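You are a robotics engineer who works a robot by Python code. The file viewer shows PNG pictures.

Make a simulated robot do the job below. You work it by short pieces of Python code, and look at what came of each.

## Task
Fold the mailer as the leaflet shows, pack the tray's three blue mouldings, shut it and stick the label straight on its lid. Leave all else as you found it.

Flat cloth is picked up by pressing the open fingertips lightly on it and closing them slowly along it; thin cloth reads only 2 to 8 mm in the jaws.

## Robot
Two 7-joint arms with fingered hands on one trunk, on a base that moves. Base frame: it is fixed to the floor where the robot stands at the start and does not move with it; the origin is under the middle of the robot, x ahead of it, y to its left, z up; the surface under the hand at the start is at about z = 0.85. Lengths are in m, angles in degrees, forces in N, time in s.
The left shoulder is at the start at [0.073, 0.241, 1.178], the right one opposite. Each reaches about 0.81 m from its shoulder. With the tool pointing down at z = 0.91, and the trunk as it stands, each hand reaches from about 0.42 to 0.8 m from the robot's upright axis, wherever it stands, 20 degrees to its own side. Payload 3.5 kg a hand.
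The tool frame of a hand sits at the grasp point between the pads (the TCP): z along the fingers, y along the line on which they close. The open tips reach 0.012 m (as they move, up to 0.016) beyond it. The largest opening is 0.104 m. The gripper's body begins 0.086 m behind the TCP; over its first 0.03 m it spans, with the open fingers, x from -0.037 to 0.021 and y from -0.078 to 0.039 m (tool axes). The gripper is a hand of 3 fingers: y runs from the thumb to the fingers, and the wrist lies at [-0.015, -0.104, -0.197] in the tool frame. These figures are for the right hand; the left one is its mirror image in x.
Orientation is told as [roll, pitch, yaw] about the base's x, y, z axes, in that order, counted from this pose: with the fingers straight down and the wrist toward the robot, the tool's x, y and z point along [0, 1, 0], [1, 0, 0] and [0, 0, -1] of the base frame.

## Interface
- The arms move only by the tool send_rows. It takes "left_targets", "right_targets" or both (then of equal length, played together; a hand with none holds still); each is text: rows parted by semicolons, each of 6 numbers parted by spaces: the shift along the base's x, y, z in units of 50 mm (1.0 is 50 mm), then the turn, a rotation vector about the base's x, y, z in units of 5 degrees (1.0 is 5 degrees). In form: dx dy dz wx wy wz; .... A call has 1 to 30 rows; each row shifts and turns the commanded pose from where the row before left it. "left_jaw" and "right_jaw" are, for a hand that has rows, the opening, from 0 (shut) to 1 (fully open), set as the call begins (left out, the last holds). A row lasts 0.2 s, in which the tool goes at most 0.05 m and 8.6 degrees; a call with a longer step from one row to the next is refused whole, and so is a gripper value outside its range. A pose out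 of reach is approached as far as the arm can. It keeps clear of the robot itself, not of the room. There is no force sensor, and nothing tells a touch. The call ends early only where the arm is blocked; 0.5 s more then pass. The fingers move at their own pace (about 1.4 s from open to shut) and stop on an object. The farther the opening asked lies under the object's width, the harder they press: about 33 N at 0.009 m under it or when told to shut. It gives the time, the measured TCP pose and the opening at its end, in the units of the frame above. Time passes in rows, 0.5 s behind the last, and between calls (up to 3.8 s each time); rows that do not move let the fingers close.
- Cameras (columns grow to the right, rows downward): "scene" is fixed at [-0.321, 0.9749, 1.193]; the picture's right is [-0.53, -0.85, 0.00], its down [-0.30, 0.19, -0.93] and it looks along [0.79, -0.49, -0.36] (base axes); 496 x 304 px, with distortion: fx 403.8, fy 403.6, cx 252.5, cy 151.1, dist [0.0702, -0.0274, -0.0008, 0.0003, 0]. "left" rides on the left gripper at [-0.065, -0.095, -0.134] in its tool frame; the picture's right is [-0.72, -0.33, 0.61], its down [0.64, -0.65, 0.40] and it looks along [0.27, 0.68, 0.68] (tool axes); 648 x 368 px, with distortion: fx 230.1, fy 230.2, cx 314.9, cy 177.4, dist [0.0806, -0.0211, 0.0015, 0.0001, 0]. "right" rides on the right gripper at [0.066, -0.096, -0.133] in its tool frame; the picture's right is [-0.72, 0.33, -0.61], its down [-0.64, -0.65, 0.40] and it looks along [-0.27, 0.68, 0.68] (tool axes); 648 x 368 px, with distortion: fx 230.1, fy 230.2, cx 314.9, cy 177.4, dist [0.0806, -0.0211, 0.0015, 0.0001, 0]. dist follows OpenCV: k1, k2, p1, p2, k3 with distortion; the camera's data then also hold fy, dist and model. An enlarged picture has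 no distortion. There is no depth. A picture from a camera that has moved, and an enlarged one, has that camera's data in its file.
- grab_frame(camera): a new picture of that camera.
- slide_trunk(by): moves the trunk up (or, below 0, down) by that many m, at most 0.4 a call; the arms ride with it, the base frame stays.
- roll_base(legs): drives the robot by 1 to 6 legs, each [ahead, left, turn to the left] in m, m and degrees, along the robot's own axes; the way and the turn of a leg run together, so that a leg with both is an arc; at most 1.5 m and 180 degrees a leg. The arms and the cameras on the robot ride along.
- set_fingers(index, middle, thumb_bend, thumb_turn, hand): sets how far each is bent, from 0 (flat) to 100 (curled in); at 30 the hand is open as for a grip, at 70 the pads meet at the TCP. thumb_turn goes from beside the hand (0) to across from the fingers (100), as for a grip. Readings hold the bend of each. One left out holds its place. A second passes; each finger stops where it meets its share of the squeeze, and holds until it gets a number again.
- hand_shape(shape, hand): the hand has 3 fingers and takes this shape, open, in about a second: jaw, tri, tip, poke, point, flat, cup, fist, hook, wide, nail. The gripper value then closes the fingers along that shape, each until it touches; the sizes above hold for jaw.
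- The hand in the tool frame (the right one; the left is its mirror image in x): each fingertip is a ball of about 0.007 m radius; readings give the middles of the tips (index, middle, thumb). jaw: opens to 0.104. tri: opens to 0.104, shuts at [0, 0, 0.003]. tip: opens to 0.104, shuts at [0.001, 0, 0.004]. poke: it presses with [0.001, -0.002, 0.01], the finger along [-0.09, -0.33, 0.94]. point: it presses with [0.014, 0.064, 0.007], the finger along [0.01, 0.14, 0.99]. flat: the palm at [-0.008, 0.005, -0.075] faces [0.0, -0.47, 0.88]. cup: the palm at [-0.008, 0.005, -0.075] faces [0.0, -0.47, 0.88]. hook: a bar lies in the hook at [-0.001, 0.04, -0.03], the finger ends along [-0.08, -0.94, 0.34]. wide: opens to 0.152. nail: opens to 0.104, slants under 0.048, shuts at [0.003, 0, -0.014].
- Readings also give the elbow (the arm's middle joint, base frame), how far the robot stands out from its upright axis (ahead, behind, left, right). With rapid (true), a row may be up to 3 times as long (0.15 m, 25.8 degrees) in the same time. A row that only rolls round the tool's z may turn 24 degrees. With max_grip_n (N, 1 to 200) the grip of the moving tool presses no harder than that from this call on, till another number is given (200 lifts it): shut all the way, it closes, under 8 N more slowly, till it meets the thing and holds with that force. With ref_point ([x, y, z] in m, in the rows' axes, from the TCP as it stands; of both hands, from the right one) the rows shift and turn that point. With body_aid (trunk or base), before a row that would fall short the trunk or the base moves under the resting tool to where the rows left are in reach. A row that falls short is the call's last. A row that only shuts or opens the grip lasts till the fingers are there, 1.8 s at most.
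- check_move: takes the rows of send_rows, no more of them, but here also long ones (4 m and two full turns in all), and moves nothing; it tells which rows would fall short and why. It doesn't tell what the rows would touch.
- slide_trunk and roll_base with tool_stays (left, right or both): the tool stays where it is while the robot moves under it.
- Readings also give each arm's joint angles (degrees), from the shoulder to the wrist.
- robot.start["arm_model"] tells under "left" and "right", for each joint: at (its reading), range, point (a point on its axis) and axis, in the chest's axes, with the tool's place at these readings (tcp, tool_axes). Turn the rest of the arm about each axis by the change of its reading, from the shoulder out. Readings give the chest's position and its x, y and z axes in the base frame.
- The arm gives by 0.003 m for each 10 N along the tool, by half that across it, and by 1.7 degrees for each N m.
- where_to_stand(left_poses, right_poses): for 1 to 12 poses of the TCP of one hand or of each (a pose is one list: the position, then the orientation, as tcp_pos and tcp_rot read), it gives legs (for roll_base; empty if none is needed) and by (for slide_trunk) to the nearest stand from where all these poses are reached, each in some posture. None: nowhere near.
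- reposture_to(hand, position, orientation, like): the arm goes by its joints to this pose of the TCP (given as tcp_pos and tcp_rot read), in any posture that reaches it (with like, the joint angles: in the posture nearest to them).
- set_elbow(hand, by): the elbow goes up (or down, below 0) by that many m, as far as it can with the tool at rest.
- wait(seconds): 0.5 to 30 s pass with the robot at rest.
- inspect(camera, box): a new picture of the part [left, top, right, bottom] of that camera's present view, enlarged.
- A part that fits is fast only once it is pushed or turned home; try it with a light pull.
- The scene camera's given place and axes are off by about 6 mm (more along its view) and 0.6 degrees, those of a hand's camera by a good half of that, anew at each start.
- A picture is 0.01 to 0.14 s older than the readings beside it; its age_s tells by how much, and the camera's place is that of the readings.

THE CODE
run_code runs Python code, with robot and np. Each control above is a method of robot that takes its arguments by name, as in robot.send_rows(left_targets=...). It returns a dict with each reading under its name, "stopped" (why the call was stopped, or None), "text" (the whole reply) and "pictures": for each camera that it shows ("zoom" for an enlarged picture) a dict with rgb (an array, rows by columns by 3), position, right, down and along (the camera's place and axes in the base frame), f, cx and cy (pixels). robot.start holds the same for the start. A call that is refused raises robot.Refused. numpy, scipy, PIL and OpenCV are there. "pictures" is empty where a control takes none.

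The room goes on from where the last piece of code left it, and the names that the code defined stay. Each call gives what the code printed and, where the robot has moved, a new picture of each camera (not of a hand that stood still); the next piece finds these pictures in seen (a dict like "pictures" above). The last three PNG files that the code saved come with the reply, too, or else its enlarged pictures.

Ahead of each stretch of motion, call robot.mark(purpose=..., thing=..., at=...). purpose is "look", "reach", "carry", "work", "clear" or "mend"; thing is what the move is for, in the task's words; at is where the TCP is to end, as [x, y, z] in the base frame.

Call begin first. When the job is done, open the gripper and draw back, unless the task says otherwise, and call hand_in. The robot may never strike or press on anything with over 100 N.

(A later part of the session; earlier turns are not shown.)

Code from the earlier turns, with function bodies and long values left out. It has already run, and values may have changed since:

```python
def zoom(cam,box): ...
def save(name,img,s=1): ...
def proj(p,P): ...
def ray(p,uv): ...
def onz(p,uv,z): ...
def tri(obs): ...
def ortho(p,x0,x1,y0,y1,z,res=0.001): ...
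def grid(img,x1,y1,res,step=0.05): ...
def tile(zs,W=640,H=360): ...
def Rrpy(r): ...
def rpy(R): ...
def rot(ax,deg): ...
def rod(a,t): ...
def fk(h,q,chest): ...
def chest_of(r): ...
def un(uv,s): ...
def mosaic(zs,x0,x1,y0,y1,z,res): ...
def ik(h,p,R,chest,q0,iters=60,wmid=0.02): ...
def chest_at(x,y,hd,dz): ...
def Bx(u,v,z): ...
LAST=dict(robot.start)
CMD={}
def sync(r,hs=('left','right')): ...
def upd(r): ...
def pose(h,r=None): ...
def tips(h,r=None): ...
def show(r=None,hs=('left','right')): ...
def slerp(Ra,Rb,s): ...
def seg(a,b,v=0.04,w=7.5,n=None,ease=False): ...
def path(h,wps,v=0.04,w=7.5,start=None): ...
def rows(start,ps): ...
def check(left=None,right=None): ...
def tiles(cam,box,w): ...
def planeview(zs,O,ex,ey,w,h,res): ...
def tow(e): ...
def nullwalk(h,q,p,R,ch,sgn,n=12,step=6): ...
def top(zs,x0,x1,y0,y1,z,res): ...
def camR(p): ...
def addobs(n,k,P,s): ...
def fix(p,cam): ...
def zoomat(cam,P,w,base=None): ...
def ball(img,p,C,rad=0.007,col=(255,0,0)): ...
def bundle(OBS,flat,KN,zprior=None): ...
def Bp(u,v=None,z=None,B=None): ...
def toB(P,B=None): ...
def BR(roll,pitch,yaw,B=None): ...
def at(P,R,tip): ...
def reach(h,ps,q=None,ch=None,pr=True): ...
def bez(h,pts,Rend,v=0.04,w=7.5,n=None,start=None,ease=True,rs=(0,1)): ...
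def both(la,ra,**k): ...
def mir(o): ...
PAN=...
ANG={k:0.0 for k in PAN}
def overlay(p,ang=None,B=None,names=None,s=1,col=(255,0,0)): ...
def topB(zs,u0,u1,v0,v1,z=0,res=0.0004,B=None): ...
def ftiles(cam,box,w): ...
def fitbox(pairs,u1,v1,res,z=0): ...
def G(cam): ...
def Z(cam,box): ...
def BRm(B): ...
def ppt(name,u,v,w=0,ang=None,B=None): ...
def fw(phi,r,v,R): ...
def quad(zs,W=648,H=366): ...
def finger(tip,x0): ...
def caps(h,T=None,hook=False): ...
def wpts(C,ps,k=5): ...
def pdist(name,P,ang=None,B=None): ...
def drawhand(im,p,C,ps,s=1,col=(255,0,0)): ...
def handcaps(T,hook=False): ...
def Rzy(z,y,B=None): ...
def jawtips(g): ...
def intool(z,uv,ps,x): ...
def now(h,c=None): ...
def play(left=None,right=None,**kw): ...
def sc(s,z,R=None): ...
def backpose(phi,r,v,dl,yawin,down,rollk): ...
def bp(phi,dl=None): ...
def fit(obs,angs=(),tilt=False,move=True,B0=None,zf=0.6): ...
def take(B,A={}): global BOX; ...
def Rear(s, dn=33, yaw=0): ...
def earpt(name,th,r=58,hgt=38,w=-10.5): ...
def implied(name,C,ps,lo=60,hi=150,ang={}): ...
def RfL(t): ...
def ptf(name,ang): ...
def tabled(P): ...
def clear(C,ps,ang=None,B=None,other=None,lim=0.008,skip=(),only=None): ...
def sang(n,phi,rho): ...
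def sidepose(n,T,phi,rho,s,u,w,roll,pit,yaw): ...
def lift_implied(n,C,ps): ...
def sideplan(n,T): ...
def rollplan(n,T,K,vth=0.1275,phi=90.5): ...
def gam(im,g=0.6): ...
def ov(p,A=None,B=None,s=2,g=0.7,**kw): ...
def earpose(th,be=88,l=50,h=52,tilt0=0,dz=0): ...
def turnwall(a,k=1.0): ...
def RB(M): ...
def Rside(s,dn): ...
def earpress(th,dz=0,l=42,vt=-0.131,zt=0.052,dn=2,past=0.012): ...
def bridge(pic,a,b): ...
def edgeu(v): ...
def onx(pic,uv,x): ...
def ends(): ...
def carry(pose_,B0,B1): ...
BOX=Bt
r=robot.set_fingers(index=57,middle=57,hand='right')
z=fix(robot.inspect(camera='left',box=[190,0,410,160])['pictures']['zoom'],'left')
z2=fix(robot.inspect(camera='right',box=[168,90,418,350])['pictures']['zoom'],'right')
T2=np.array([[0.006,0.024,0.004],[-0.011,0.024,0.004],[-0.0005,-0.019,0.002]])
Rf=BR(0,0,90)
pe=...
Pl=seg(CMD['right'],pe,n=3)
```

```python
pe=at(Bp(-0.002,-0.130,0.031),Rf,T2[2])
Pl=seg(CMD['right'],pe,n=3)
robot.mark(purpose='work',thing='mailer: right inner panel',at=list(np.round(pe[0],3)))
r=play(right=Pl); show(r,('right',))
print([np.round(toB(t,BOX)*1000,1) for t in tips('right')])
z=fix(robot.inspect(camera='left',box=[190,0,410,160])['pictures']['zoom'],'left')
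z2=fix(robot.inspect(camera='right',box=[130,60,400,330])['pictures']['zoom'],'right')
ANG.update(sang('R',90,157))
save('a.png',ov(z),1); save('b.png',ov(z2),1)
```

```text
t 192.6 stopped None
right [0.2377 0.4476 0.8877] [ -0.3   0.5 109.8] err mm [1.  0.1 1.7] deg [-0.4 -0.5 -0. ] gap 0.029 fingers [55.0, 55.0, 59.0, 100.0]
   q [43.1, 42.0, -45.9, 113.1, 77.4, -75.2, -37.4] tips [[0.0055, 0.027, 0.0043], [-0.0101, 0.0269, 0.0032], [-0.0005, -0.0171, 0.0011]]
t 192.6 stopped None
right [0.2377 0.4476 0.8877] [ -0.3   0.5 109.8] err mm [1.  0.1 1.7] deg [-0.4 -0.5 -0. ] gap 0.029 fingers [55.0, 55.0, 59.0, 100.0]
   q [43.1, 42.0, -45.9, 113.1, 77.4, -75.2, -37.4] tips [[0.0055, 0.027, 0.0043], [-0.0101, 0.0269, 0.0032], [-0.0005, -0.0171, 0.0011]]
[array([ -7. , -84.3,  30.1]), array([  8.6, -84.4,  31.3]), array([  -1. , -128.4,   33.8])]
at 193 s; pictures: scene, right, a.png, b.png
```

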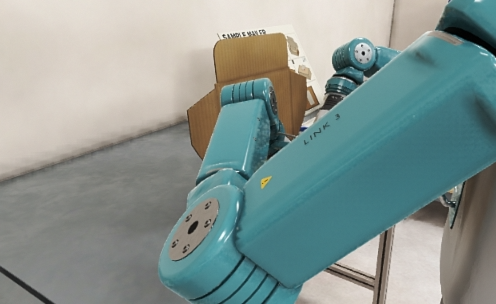

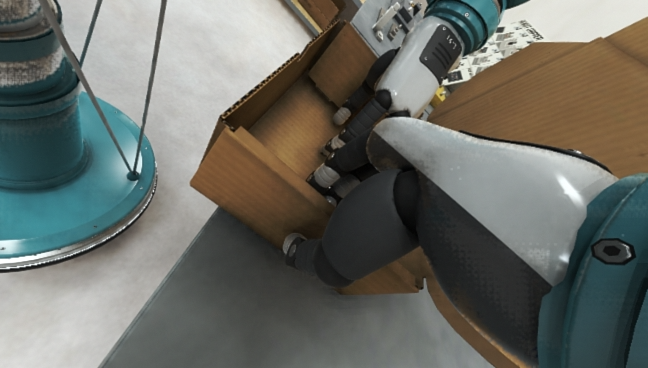

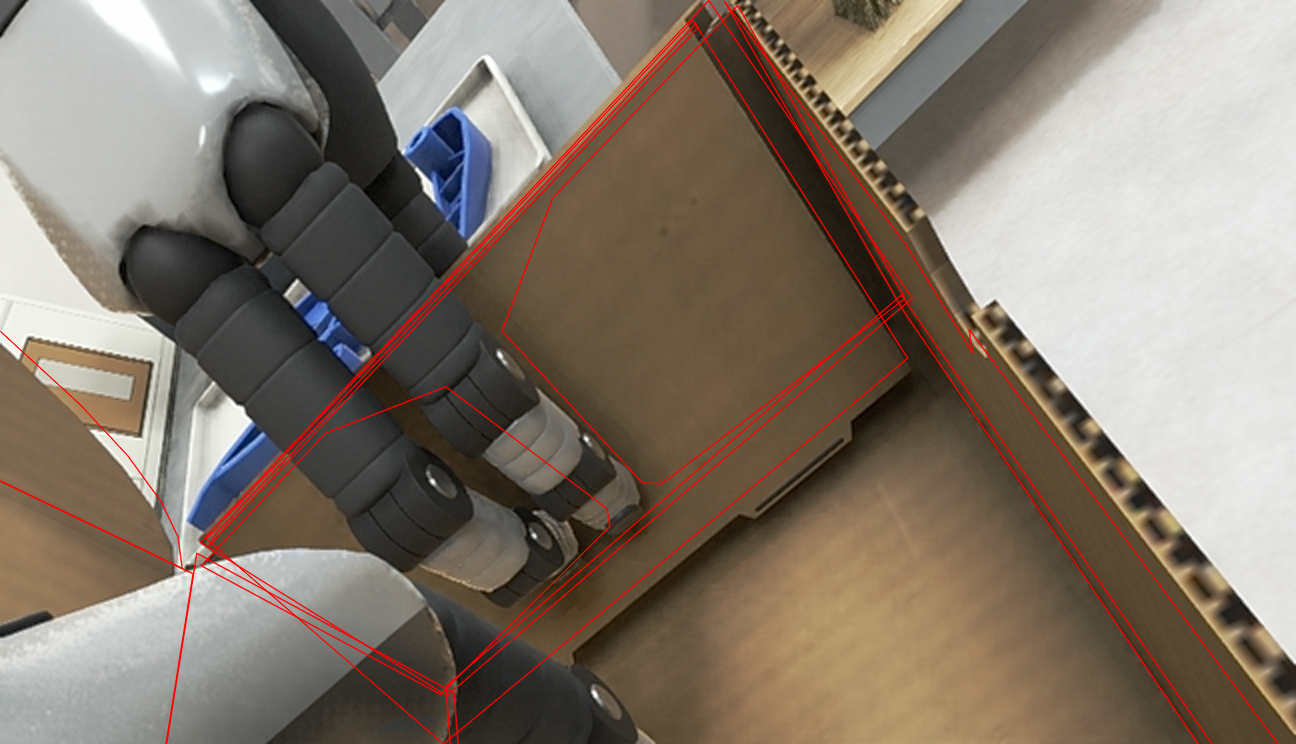

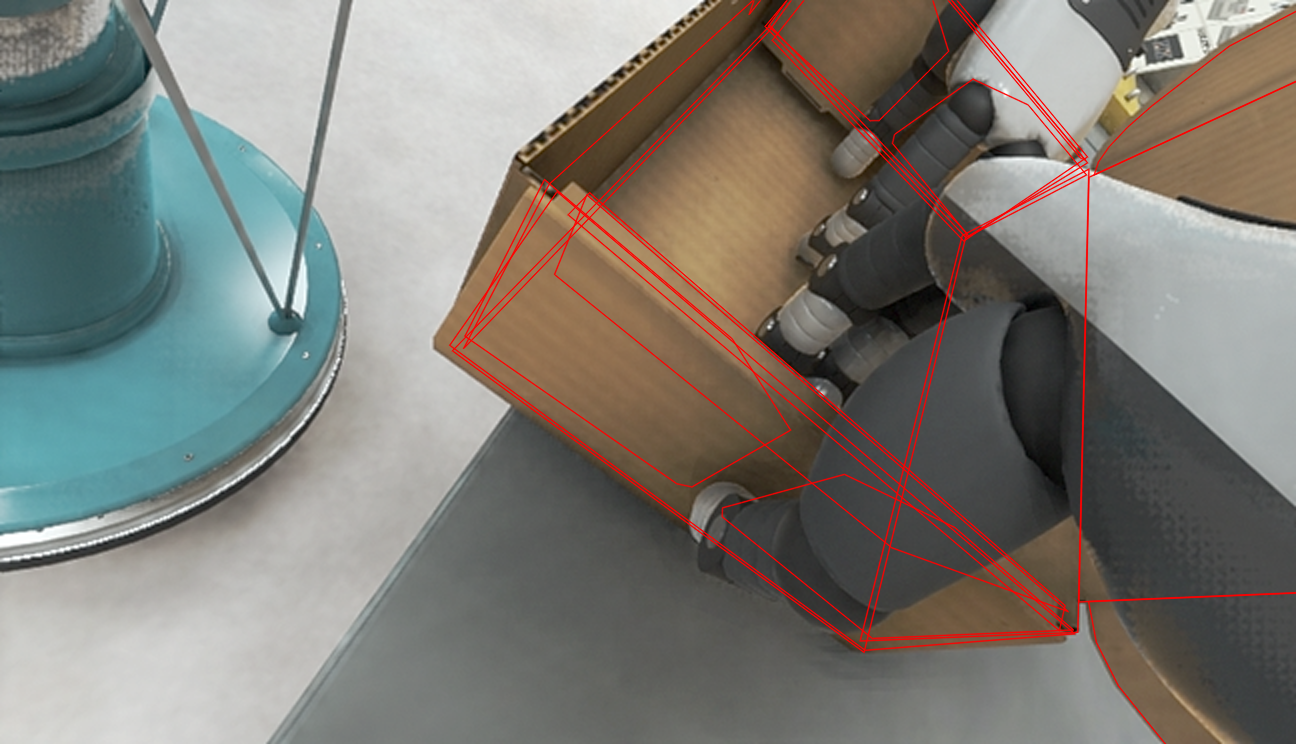

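```python
robot.mark(purpose='work',thing='mailer: right inner panel into its slots',at=list(np.round(CMD['right'][0],3)))
r=robot.set_fingers(index=70,middle=70,hand='right'); upd(r); show(r,('right',))
print([np.round(toB(t,BOX)*1000,1) for t in tips('right')])
z=fix(robot.inspect(camera='left',box=[190,0,410,160])['pictures']['zoom'],'left')
z2=fix(robot.inspect(camera='right',box=[130,60,400,330])['pictures']['zoom'],'right')
ANG.update(sang('R',90,178))
save('a.png',gam(z['rgb'],0.6),2); save('b.png',ov(z2),1)
for k in ('wingR','flap','lid','inR','feR'): print(k,PAN[k])
```

```text
t 194.2 stopped None
right [0.2357 0.452  0.8908] [ -0.7   0.  110. ] err mm [-1.   4.5  4.8] deg [ 0.2 -0.7  0.2] gap 0.0181 fingers [63.0, 62.0, 59.0, 100.0]
   q [43.1, 41.9, -45.8, 113.2, 77.7, -74.9, -37.6] tips [[0.0073, 0.0141, 0.0047], [-0.0106, 0.0123, 0.0079], [0.0017, -0.0194, 0.0015]]
[array([ -9.2, -92.4,  33. ]), array([  8.7, -94.1,  30. ]), array([  -3.5, -125.9,   36.3])]
wingR ('lid', (0, -107.5), (-1, 0), [(152, -107.5), (154, -118), (159, -128), (168, -139), (180, -149), (198, -160), (216, -170.7), (270, -170.7), (292, -107.5)])
flap ('lid', (298.7, 0), (0, -1), [(298.7, -102), (346, -102), (360, -96), (366, -82), (366, 82), (360, 96), (346, 102), (298.7, 102)])
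lid ('back', (149.5, 0), (0, -1), [(149.5, -107.5), (298.7, -107.5), (298.7, 107.5), (149.5, 107.5)])
inR ('brR', (0, -198.5), (-1, 0), [(-74, -198.5), (-70.7, -269), (70.7, -269), (74, -198.5)])
feR ('front', (0, -115.5), (-1, 0), [(-79.5, -115.5), (-79.5, -184), (-83, -187.3), (-131.3, -187.3), (-144, -162), (-147, -115.5)])
at 194 s; pictures: scene, right, a.png, b.png
```

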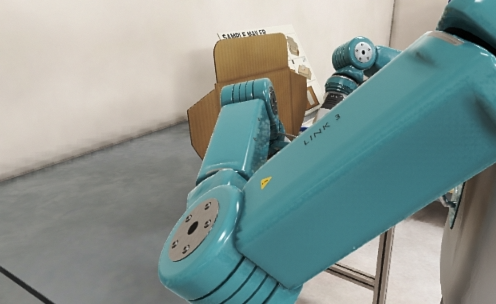

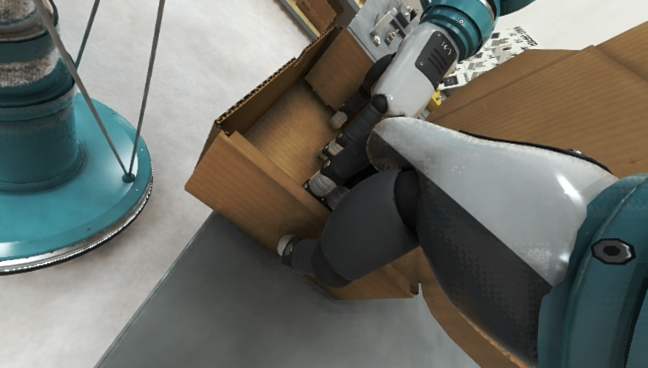

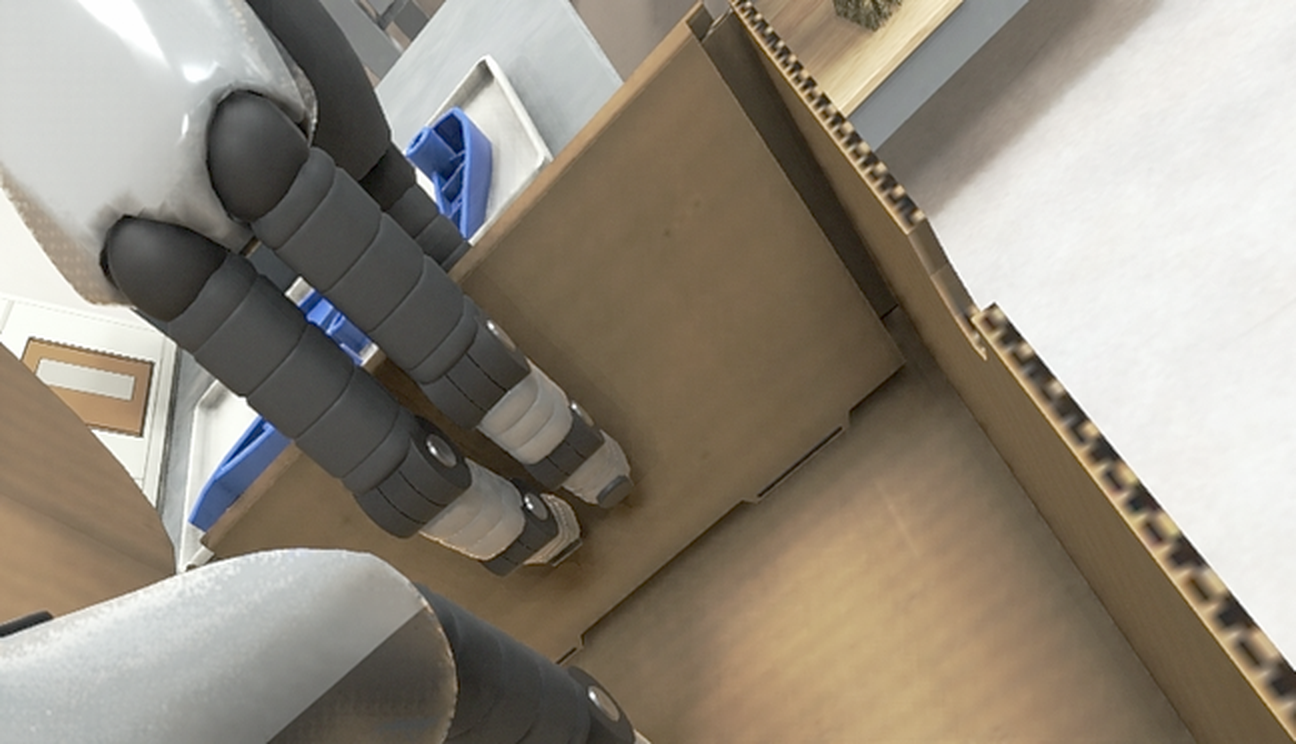

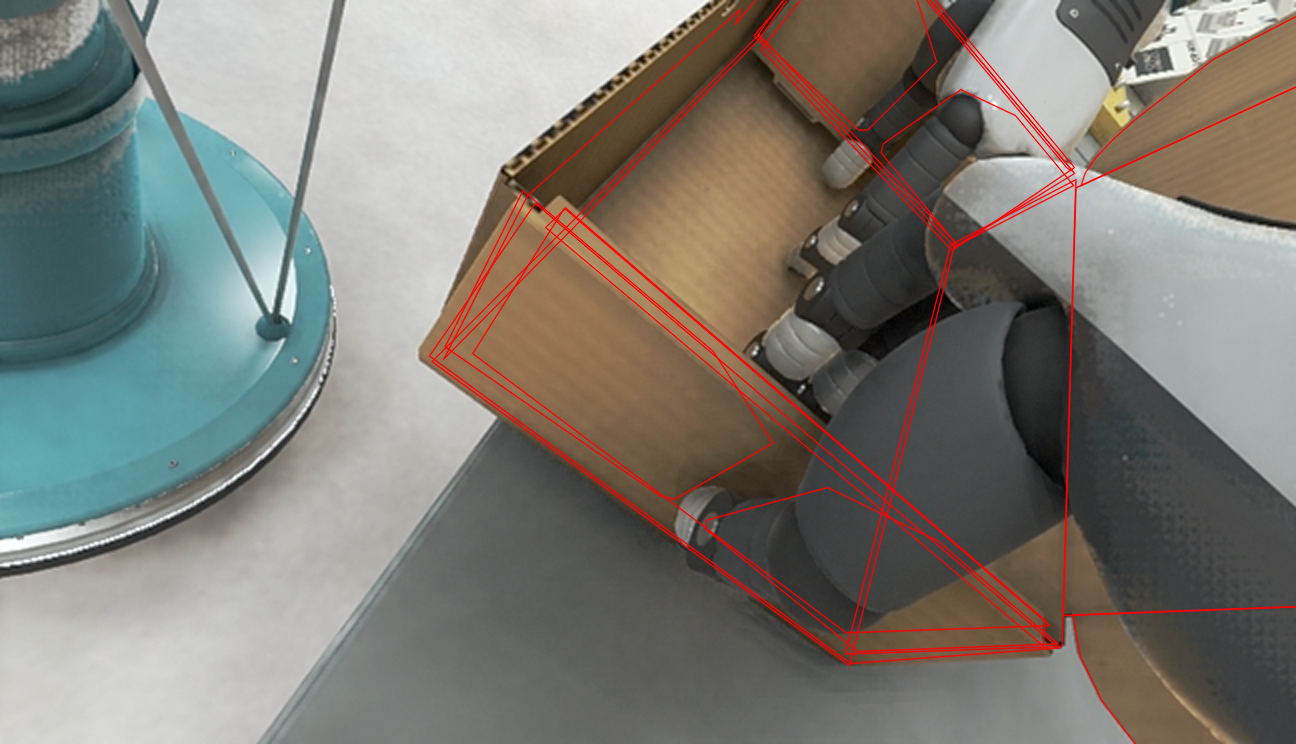

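```python
pe=(Bp(-0.002,-0.1145,0.031),Rf)
robot.mark(purpose='work',thing='mailer: right inner panel into its slots',at=list(np.round(pe[0],3)))
Pl=seg(CMD['right'],pe,n=3)+[pe]*3
r=play(right=Pl,right_jaw=0.0)
print([np.round(toB(t,BOX)*1000,1) for t in tips('right')])
z=fix(robot.inspect(camera='left',box=[190,0,410,160])['pictures']['zoom'],'left')
z2=fix(robot.inspect(camera='right',box=[130,60,400,330])['pictures']['zoom'],'right')
save('a.png',gam(z['rgb'],0.6),2); save('b.png',ov(z2),1)
```

```text
t 196.0 stopped None
right [0.2405 0.4403 0.8853] [ -0.4   0.1 109.6] err mm [ 2.1 -4.1  1.3] deg [ 0.  -0.4 -0.2] gap 0.096 flat [0.0, 0.0, 70.0, 1.0]
   q [42.2, 43.2, -45.1, 112.7, 78.4, -74.6, -38.9] tips [[0.0124, 0.0958, -0.0238], [-0.0099, 0.1071, -0.0199], [0.0357, 0.0566, -0.0445]]
[array([-13.6, -23.2,  55.8]), array([  8.8, -12. ,  52.1]), array([-37.2, -62.3,  76.5])]
at 196 s; pictures: scene, right, left, a.png, b.png
```

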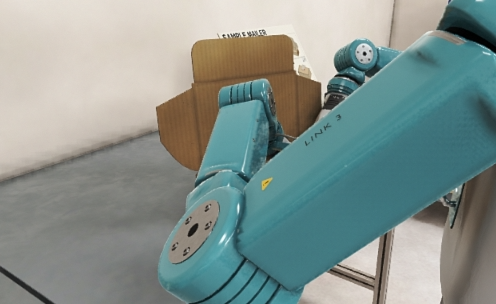

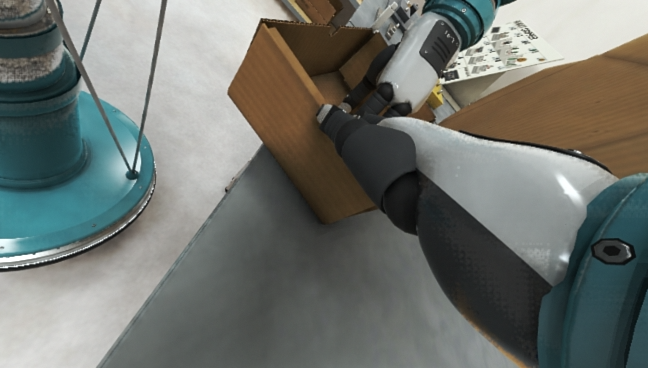

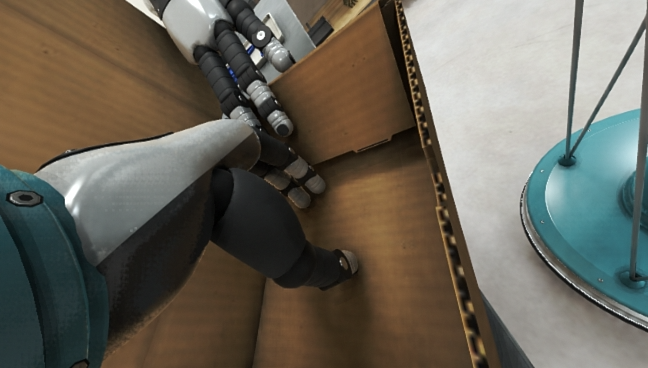

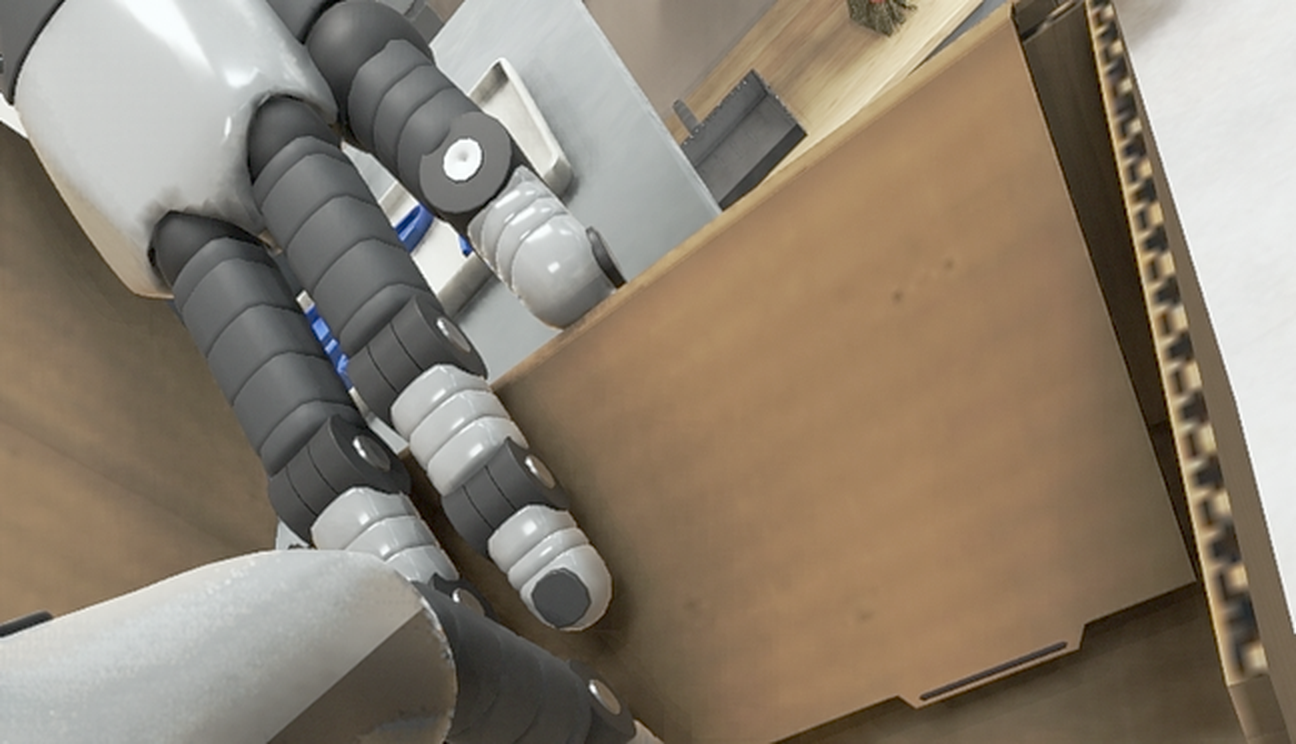

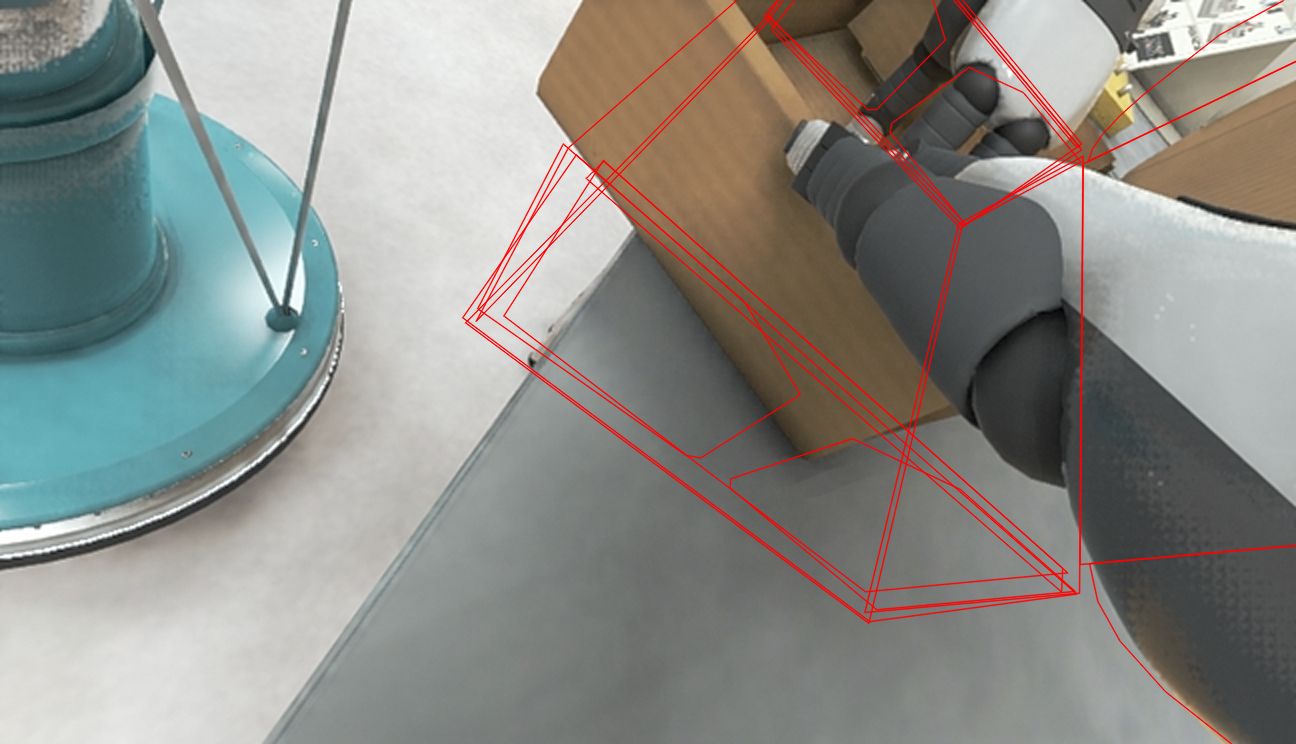

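```python
a=G('scene'); b=G('left'); c=G('right')
print(LAST['text'])
zr=fix(robot.inspect(camera='right',box=[200,0,500,260])['pictures']['zoom'],'right')
zl=fix(robot.inspect(camera='left',box=[220,0,520,368])['pictures']['zoom'],'left')
zs=fix(robot.inspect(camera='scene',box=[140,20,360,200])['pictures']['zoom'],'scene')
save('a.png',gam(zr['rgb'],0.6),2); save('b.png',gam(zl['rgb'],0.6),2); save('c.png',gam(zs['rgb'],0.7),2)
print(zr['rgb'].shape,zl['rgb'].shape,zs['rgb'].shape)
```

```text
t: 196.0
left_tcp_pos: [0.1896, 0.5902, 0.8642]
left_tcp_rot: [0.1, -1.0, -60.3]
left_finger_gap: 0.0531
left_shape: jaw
left_bend: [47.0, 48.0, 52.0, 100.0]
left_fingertips: [[-0.0074, 0.0359, 0.0051], [0.0123, 0.0359, 0.0053], [-0.0009, -0.0328, 0.003]]
left_joint angles: [45.2, 27.3, -54.7, 107.9, 62.0, -70.6, -22.4]
left_elbow: [-0.0808, 0.8415, 1.0027]
right_tcp_pos: [0.2405, 0.4403, 0.8853]
right_tcp_rot: [-0.4, 0.1, 109.6]
right_finger_gap: 0.096
right_shape: flat
right_bend: [0.0, 0.0, 70.0, 1.0]
right_fingertips: [[0.0124, 0.0958, -0.0238], [-0.0099, 0.1071, -0.0199], [0.0357, 0.0566, -0.0445]]
right_joint angles: [42.2, 43.2, -45.1, 112.7, 78.4, -74.6, -38.9]
right_elbow: [0.1795, 0.0972, 1.0327]
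right joints allow a turn about the tool's z of: [110.0, -170.0]
trunk travel left (down, up): [-0.307, 0.447]
robot x, y, heading: [-0.179, 0.4181, 21.3]
stands out: [0.461, 0.24, 0.429, 0.509]
chest position: [-0.1392, 0.4345, 1.2132]
chest axes: [[0.9242, 0.3624, -0.1206], [-0.3651, 0.931, 0.0004], [0.1124, 0.0437, 0.9927]]
(372, 648, 3) (372, 648, 3) (305, 496, 3)
at 196 s; pictures: a.png, b.png, c.png
```

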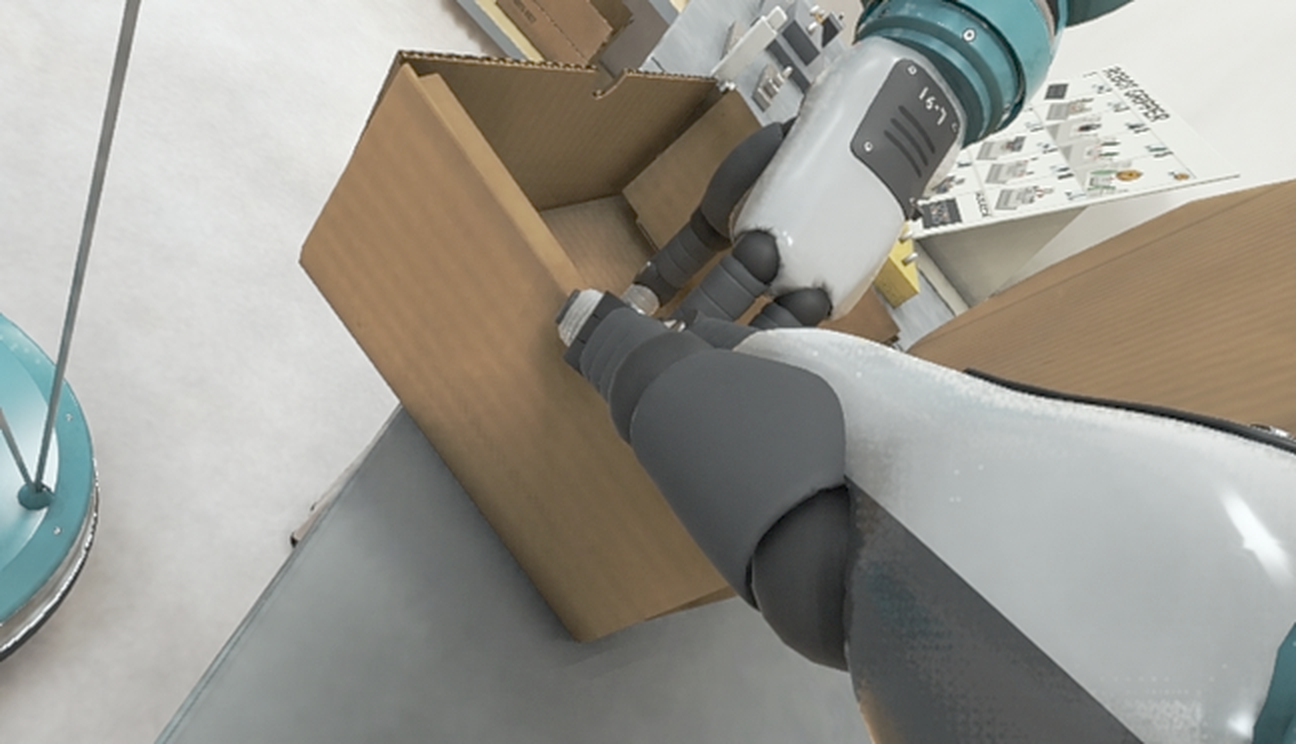

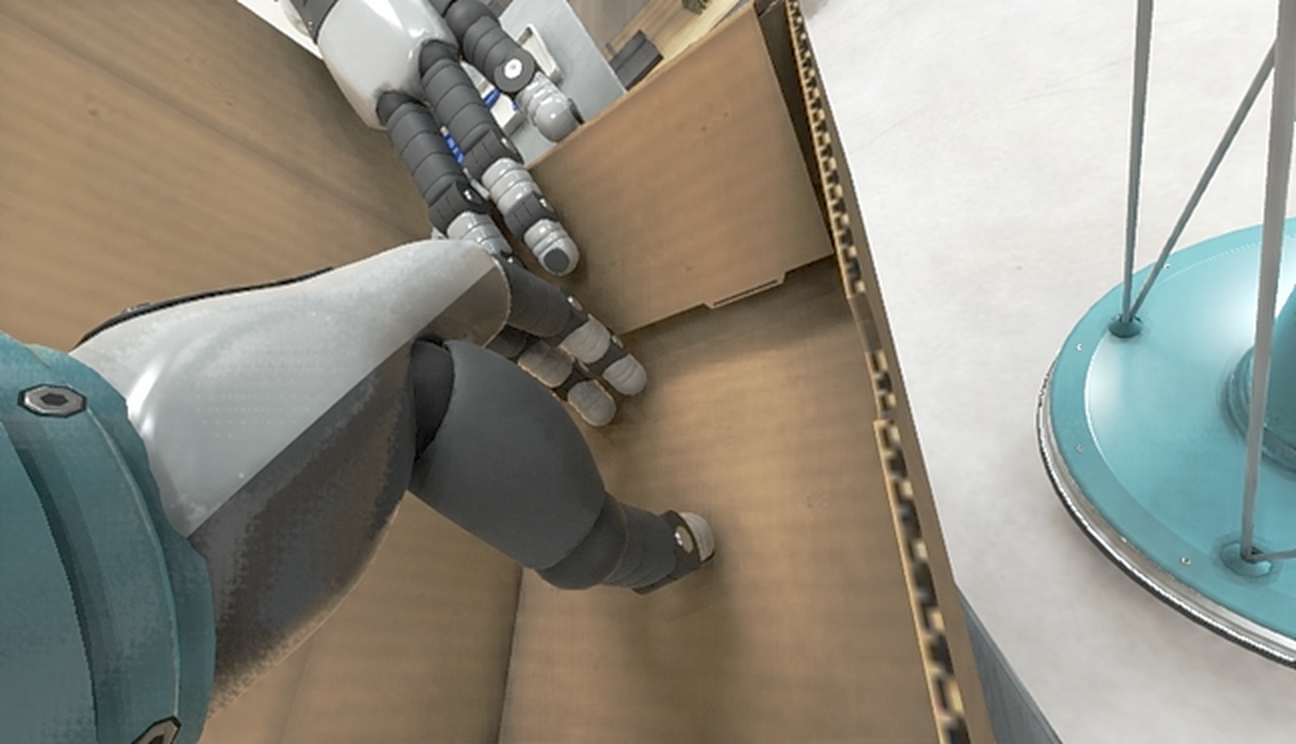

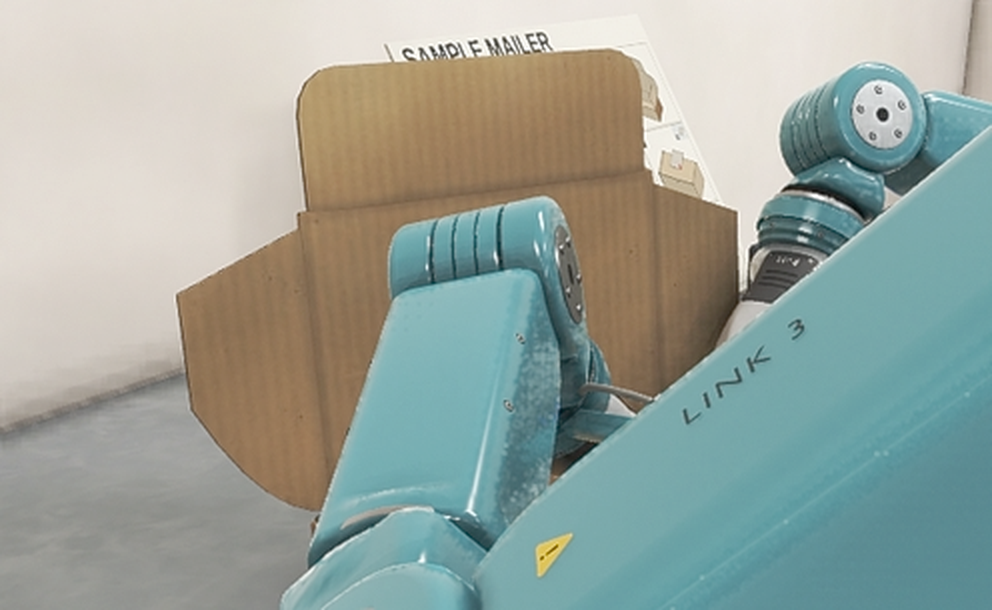

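```python
print(PAN['outR'],PAN['front'],PAN['back'],PAN['brR'],PAN['base'])
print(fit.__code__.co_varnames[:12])
obs=[(zr,un((300,262),2),'outR',(-76.5,-118.5,-3)),
     (zr,un((583,643),2),'outR',(76.5,-118.5,-3)),
     (zr,un((400,51),2),'front',(-148.5,-115.5,-3)),
     (zs,un((176,295),2),'wingL',(270,170.7,0)),
     (zs,un((299,213),2),'lid',(298.7,107.5,0)),
     (zs,un((738,211),2),'wingR',(270,-170.7,0)),
     (zs,un((651,170),2),'lid',(298.7,-107.5,0)),
     (zl,un((831,255),2),'inR',(-70.7,-269,-3)),
     (zl,un((752,5),2),'inR',(-74,-198.5,-3)),
    ]
ANG.update(sang('R',90,160))
B0={'C':np.array([0.17,0.61,0.853]),'th':45.}
res=fit(obs,angs=('lid','front','inR'),B0=B0)
print(res)
```

```text
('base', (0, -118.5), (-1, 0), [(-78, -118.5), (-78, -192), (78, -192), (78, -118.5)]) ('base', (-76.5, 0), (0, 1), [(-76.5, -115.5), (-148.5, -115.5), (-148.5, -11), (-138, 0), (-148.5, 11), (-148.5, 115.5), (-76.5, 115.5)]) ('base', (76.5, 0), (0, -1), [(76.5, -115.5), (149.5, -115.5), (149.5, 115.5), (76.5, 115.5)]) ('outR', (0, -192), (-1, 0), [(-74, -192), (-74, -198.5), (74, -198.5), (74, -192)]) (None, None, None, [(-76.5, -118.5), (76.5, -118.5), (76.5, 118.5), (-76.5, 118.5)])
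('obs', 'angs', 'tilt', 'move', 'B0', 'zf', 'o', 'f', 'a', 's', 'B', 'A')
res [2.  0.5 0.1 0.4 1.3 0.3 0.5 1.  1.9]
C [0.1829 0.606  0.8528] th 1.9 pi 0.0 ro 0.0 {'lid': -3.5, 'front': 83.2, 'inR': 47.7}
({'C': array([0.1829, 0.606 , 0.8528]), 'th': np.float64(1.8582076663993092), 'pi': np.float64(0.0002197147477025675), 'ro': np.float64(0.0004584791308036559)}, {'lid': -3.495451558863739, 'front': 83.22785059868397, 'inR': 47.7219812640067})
at 196 s; pictures: none, as the robot has not moved
```

```python
take(*res); BOX['C'][2]=0.853; BOX.pop('pi',None); BOX.pop('ro',None)
print(BOX,ANG)
for rho in (125,135,145,155,165):
    A=dict(ANG); A.update(sang('R',90,rho))
    print(rho,[np.round(proj(zl,ppt('inR',u,v,-3,A,BOX))*2) for u,v in ((-70.7,-269),(-56,-272.5),(-25,-272.5))])
ANG.update(sang('R',90,135))
save('a.png',ov(zr),1); save('b.png',ov(zl),1)
print([np.round(toB(t,BOX)*1000,1) for t in tips('right')])
print([np.round(toB(t,BOX)*1000,1) for t in tips('left')])
```

```text
{'C': array([0.1829, 0.606 , 0.853 ]), 'th': 1.8582076663993092} {'base': 0.0, 'front': 83.22785059868397, 'back': 86, 'lid': -3.495451558863739, 'flap': 0.0, 'feL': 90, 'beL': 90, 'outL': 89.21718510094527, 'brL': 64.20435151651273, 'inL': 103.07099104547896, 'wingL': 0.0, 'feR': 90, 'beR': 90, 'outR': 90, 'brR': 80.0, 'inR': 47.7219812640067, 'wingR': 0}
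125 [array([[825., 244.]]), array([[777., 276.]]), array([[685., 311.]])]
135 [array([[833., 245.]]), array([[789., 274.]]), array([[701., 307.]])]
145 [array([[838., 239.]]), array([[796., 266.]]), array([[713., 298.]])]
155 [array([[840., 228.]]), array([[800., 254.]]), array([[722., 285.]])]
165 [array([[839., 212.]]), array([[802., 237.]]), array([[727., 268.]])]
[array([ 11. , -80. ,  55.8]), array([ 28.8, -62.4,  52.1]), array([   0.6, -124.4,   76.5])]
[array([ 16.4, -51.2,   6.7]), array([ 33.8, -42. ,   6.5]), array([-9.9, 12.6,  7.6])]
at 196 s; pictures: a.png, b.png
```

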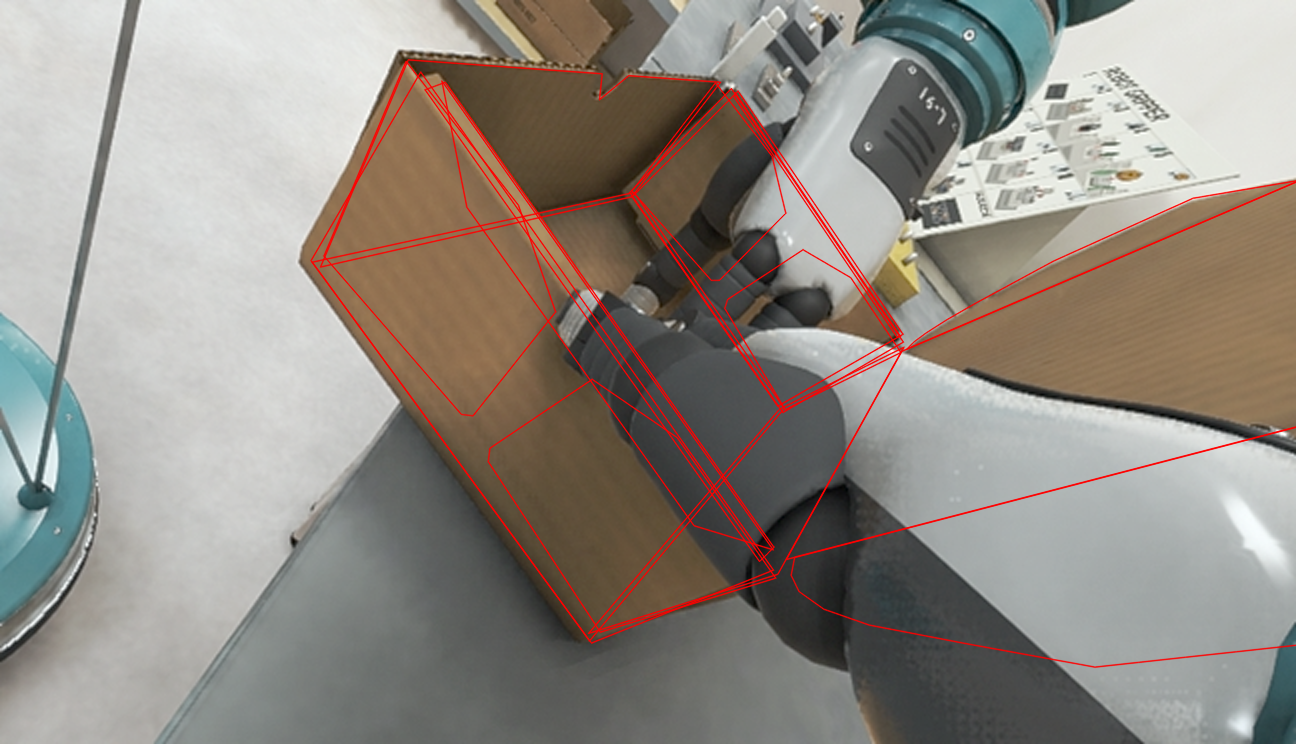

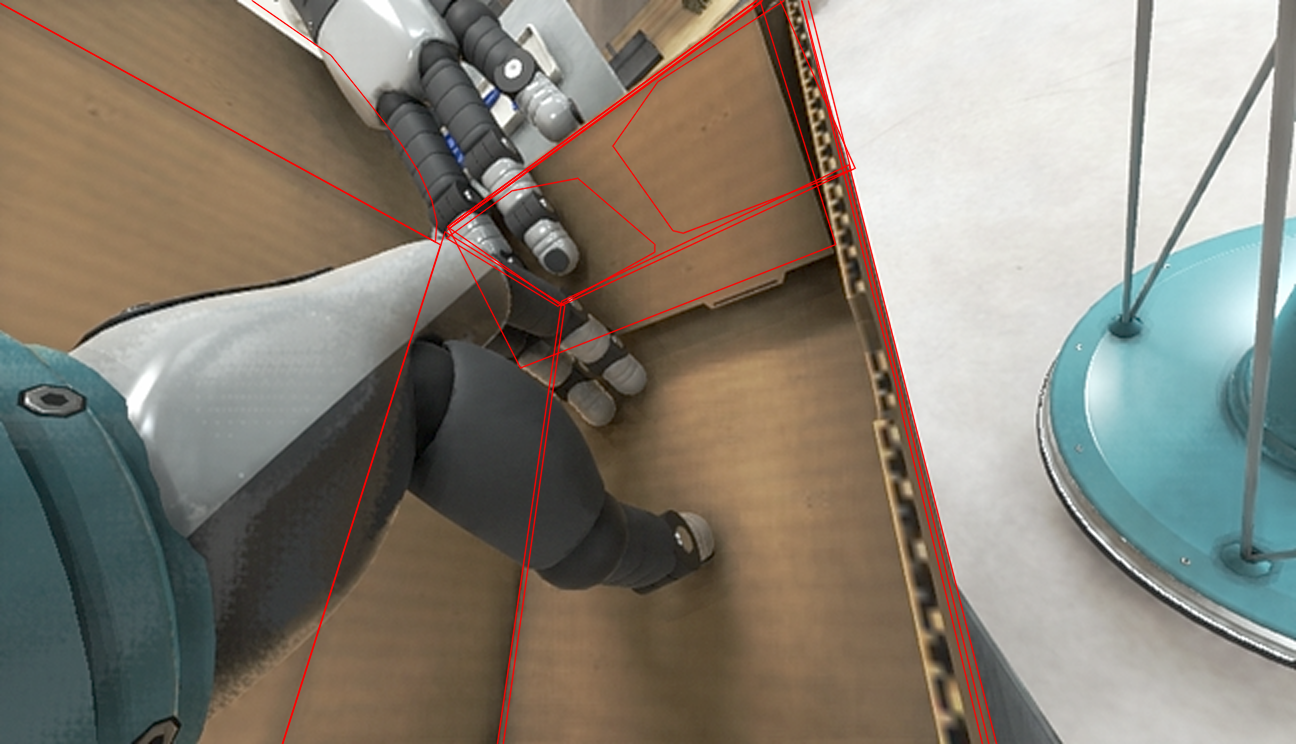

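```python
robot.mark(purpose='mend',thing='mailer: right end wall (hold till the crease sets)',at=list(np.round(CMD['right'][0],3)))
r=robot.wait(seconds=25); upd(r)
B1={'C':np.array([0.253,0.573,0.853]),'th':21.0}
cptR=np.array([-0.0132,0.0485,-0.0545]); cptL=cptR*np.array([-1,1,1])
RpL=BR(0,-15,-90,B1)
hovL=at(Bp(0,0.115,0.125,B1),RpL,cptL)
print(hovL[0], toB(hovL[0],BOX))
PL=bez('left',[CMD['left'][0]+np.array([0,0.005,0.10]),hovL[0]+np.array([-0.02,-0.02,0.03]),hovL[0]],RpL,n=7,rs=(0.3,1))
hovR=(Bp(0.015,-0.16,0.10),BR(0,0,90))
PR=bez('right',[CMD['right'][0]+np.array([-0.005,-0.008,0.05]),hovR[0]],hovR[1],n=5,rs=(0.3,1))
PR=PR+[PR[-1]]*(len(PL)-len(PR))
TF=np.array(LAST['right_fingertips'])
TL=np.array(LAST['left_fingertips'])
for pl,pr in zip(PL,PR):
    print('L',clear(caps('left',TL),pl,ANG,BOX,other=(caps('right',TF),pr),lim=0.008),'R',clear(caps('right',TF),pr,ANG,BOX,lim=0.006))
print(robot.check_move(left_targets=rows(CMD['left'],PL),right_targets=rows(CMD['right'],PR))['text'])
```

```text
[0.1877 0.7062 0.9128] [0.008  0.1    0.0598]
L {'index2-inR': 6.7, 'index3-inR': 7.4, 'index1-other': -16.8, 'index2-other': -17.3, 'index3-other': 1.6, 'middle1-other': -10.4, 'middle2-other': -11.2, 'middle3-other': 4.0} R {'palm-wingR': 4.8}
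L {'index1-other': -6.8, 'index2-other': -9.2, 'index3-other': 1.7, 'middle1-other': 1.9, 'middle2-other': 0.2} R {}
L {} R {}
L {} R {}
L {'thumb3-feL': 4.4, 'thumb3-outL': 5.7, 'thumb2-brL': 5.7, 'thumb3-brL': 0.5, 'thumb2-inL': 5.9, 'thumb3-inL': -1.1} R {}
L {'thumb3-feL': -2.9, 'thumb2-outL': -1.6, 'thumb3-outL': -7.4, 'thumb2-brL': -2.2, 'thumb3-brL': -3.2, 'thumb2-inL': 1.3, 'thumb3-inL': 1.7} R {}
L {'thumb3-feL': 6.1, 'thumb2-outL': 2.9, 'thumb3-outL': 0.5, 'thumb2-brL': 4.2, 'thumb3-brL': 6.9} R {}
every row is in reach
left fingertips at the last pose, as now bent (base frame): [[0.193, 0.675, 0.915], [0.209, 0.682, 0.915], [0.176, 0.737, 0.9]]
right fingertips at the last pose, as now bent (base frame): [[0.188, 0.542, 0.979], [0.211, 0.553, 0.975], [0.162, 0.501, 1.002]]
at 221 s; pictures: scene, left
```

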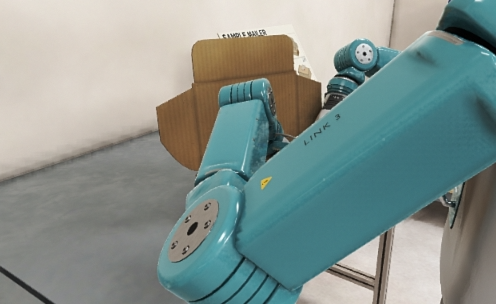

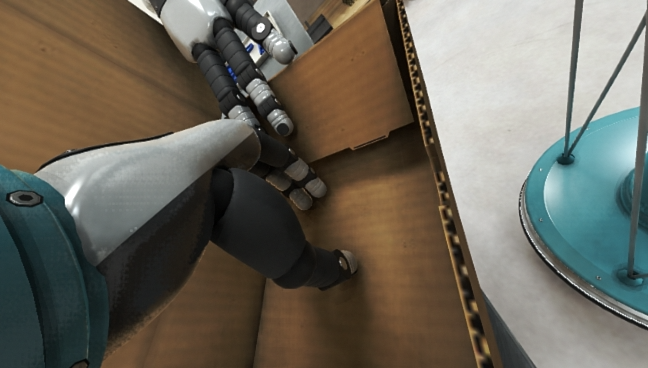

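```python
hovL=(hovL[0]*np.array([1,1,0])+np.array([0,0,0.853+0.102]),RpL)
p0=CMD['left'][0]
PL=bez('left',[p0+np.array([0,0.05,0.02]),p0+np.array([-0.005,0.04,0.13]),hovL[0]],RpL,n=7,rs=(0.4,1))
PR=bez('right',[CMD['right'][0]+np.array([-0.003,-0.004,0.06]),hovR[0]],hovR[1],n=5,rs=(0.3,1))
PR=[CMD['right']]*1+PR+[PR[-1]]*1
for pl,pr in zip(PL,PR):
    print(np.round(toB(pl[0],BOX)*1000),'L',clear(caps('left',TL),pl,ANG,BOX,other=(caps('right',TF),pr),lim=0.008),'R',clear(caps('right',TF),pr,ANG,BOX,lim=0.006))
print(robot.check_move(left_targets=rows(CMD['left'],PL),right_targets=rows(CMD['right'],PR))['text'])
```

```text
[ 5. -7. 17.] L {'index3-base': 6.6, 'middle3-base': 6.4, 'thumb3-base': 6.0, 'index2-inR': 4.6, 'index3-inR': 6.7, 'index1-other': -16.2, 'index2-other': -15.9, 'index3-other': 7.2, 'middle1-other': -7.8, 'middle2-other': -7.5} R {'thumb3-outR': -1.1, 'middle1-brR': 4.2, 'thumb3-brR': -2.1, 'index3-inR': 3.1, 'middle1-inR': 3.4, 'middle2-inR': 5.1, 'thumb3-inR': 1.9, 'palm-wingR': 0.3}
[ 5.  7. 36.] L {'index1-other': -4.6, 'index2-other': -4.3, 'middle1-other': 6.5, 'middle2-other': 6.8} R {'palm-wingR': 4.2}
[ 5. 21. 63.] L {} R {}
[ 5. 36. 90.] L {} R {}
[  5.  55. 106.] L {} R {}
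[  6.  79. 109.] L {} R {}
[  8. 100. 102.] L {} R {}
every row is in reach
left fingertips at the last pose, as now bent (base frame): [[0.193, 0.675, 0.957], [0.209, 0.681, 0.957], [0.176, 0.736, 0.942]]
right fingertips at the last pose, as now bent (base frame): [[0.188, 0.542, 0.979], [0.211, 0.553, 0.975], [0.162, 0.501, 1.002]]
at 221 s; pictures: scene
```

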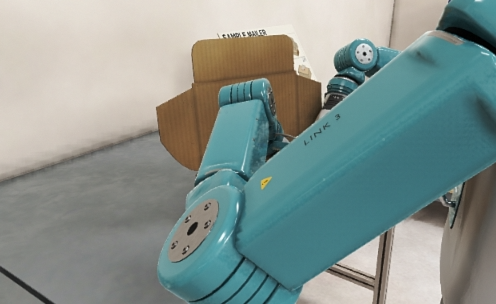

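```python
robot.mark(purpose='mend',thing='mailer: new grip on the right end wall',at=list(np.round(hovR[0],3)))
r=play(left=PL,right=PR)
r=robot.hand_shape(shape='jaw',hand='right'); upd(r); show(r,('right',))
zr=fix(robot.inspect(camera='right',box=[130,20,500,330])['pictures']['zoom'],'right')
zl=G('left')
zs=fix(robot.inspect(camera='scene',box=[140,20,360,250])['pictures']['zoom'],'scene')
save('a.png',ov(zr),1); save('b.png',ov(zl),1); save('c.png',ov(zs),1)
```

```text
t 223.0 stopped None
left [0.1894 0.7069 0.9527] [ -0.2 -14.5 -69. ] err mm [ 1.7  0.7 -2.3] deg [ 0.4  0.4 -0.1] gap 0.0505 jaw [50.0, 51.0, 50.0, 100.0]
   q [47.1, 40.8, -36.4, 100.8, 96.8, -76.6, -51.6] tips [[-0.0059, 0.0319, 0.004], [0.0105, 0.032, 0.0042], [-0.0009, -0.0328, 0.003]]
right [0.2044 0.4478 0.9554] [-0.4  0.4 91.9] err mm [1.3 1.3 2.4] deg [-0.4 -0.4  0. ] gap 0.096 flat [0.0, 0.0, 70.0, 0.0]
   q [44.5, 45.1, -42.3, 132.2, 68.1, -78.9, -3.8] tips [[0.0105, 0.0948, -0.0239], [-0.0102, 0.1064, -0.0204], [0.04, 0.0565, -0.0474]]
t 223.9 stopped None
right [0.2046 0.4483 0.9552] [-0.3  0.3 91.9] err mm [1.5 1.8 2.2] deg [-0.3 -0.3  0. ] gap 0.0976 jaw [29.0, 28.0, 32.0, 86.0]
   q [44.6, 45.0, -42.3, 132.1, 68.1, -78.9, -3.9] tips [[0.0061, 0.0621, 0.0013], [-0.0109, 0.0635, 0.0027], [0.0108, -0.0512, 0.0039]]
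at 224 s; pictures: scene, right, left, a.png, b.png, c.png
```

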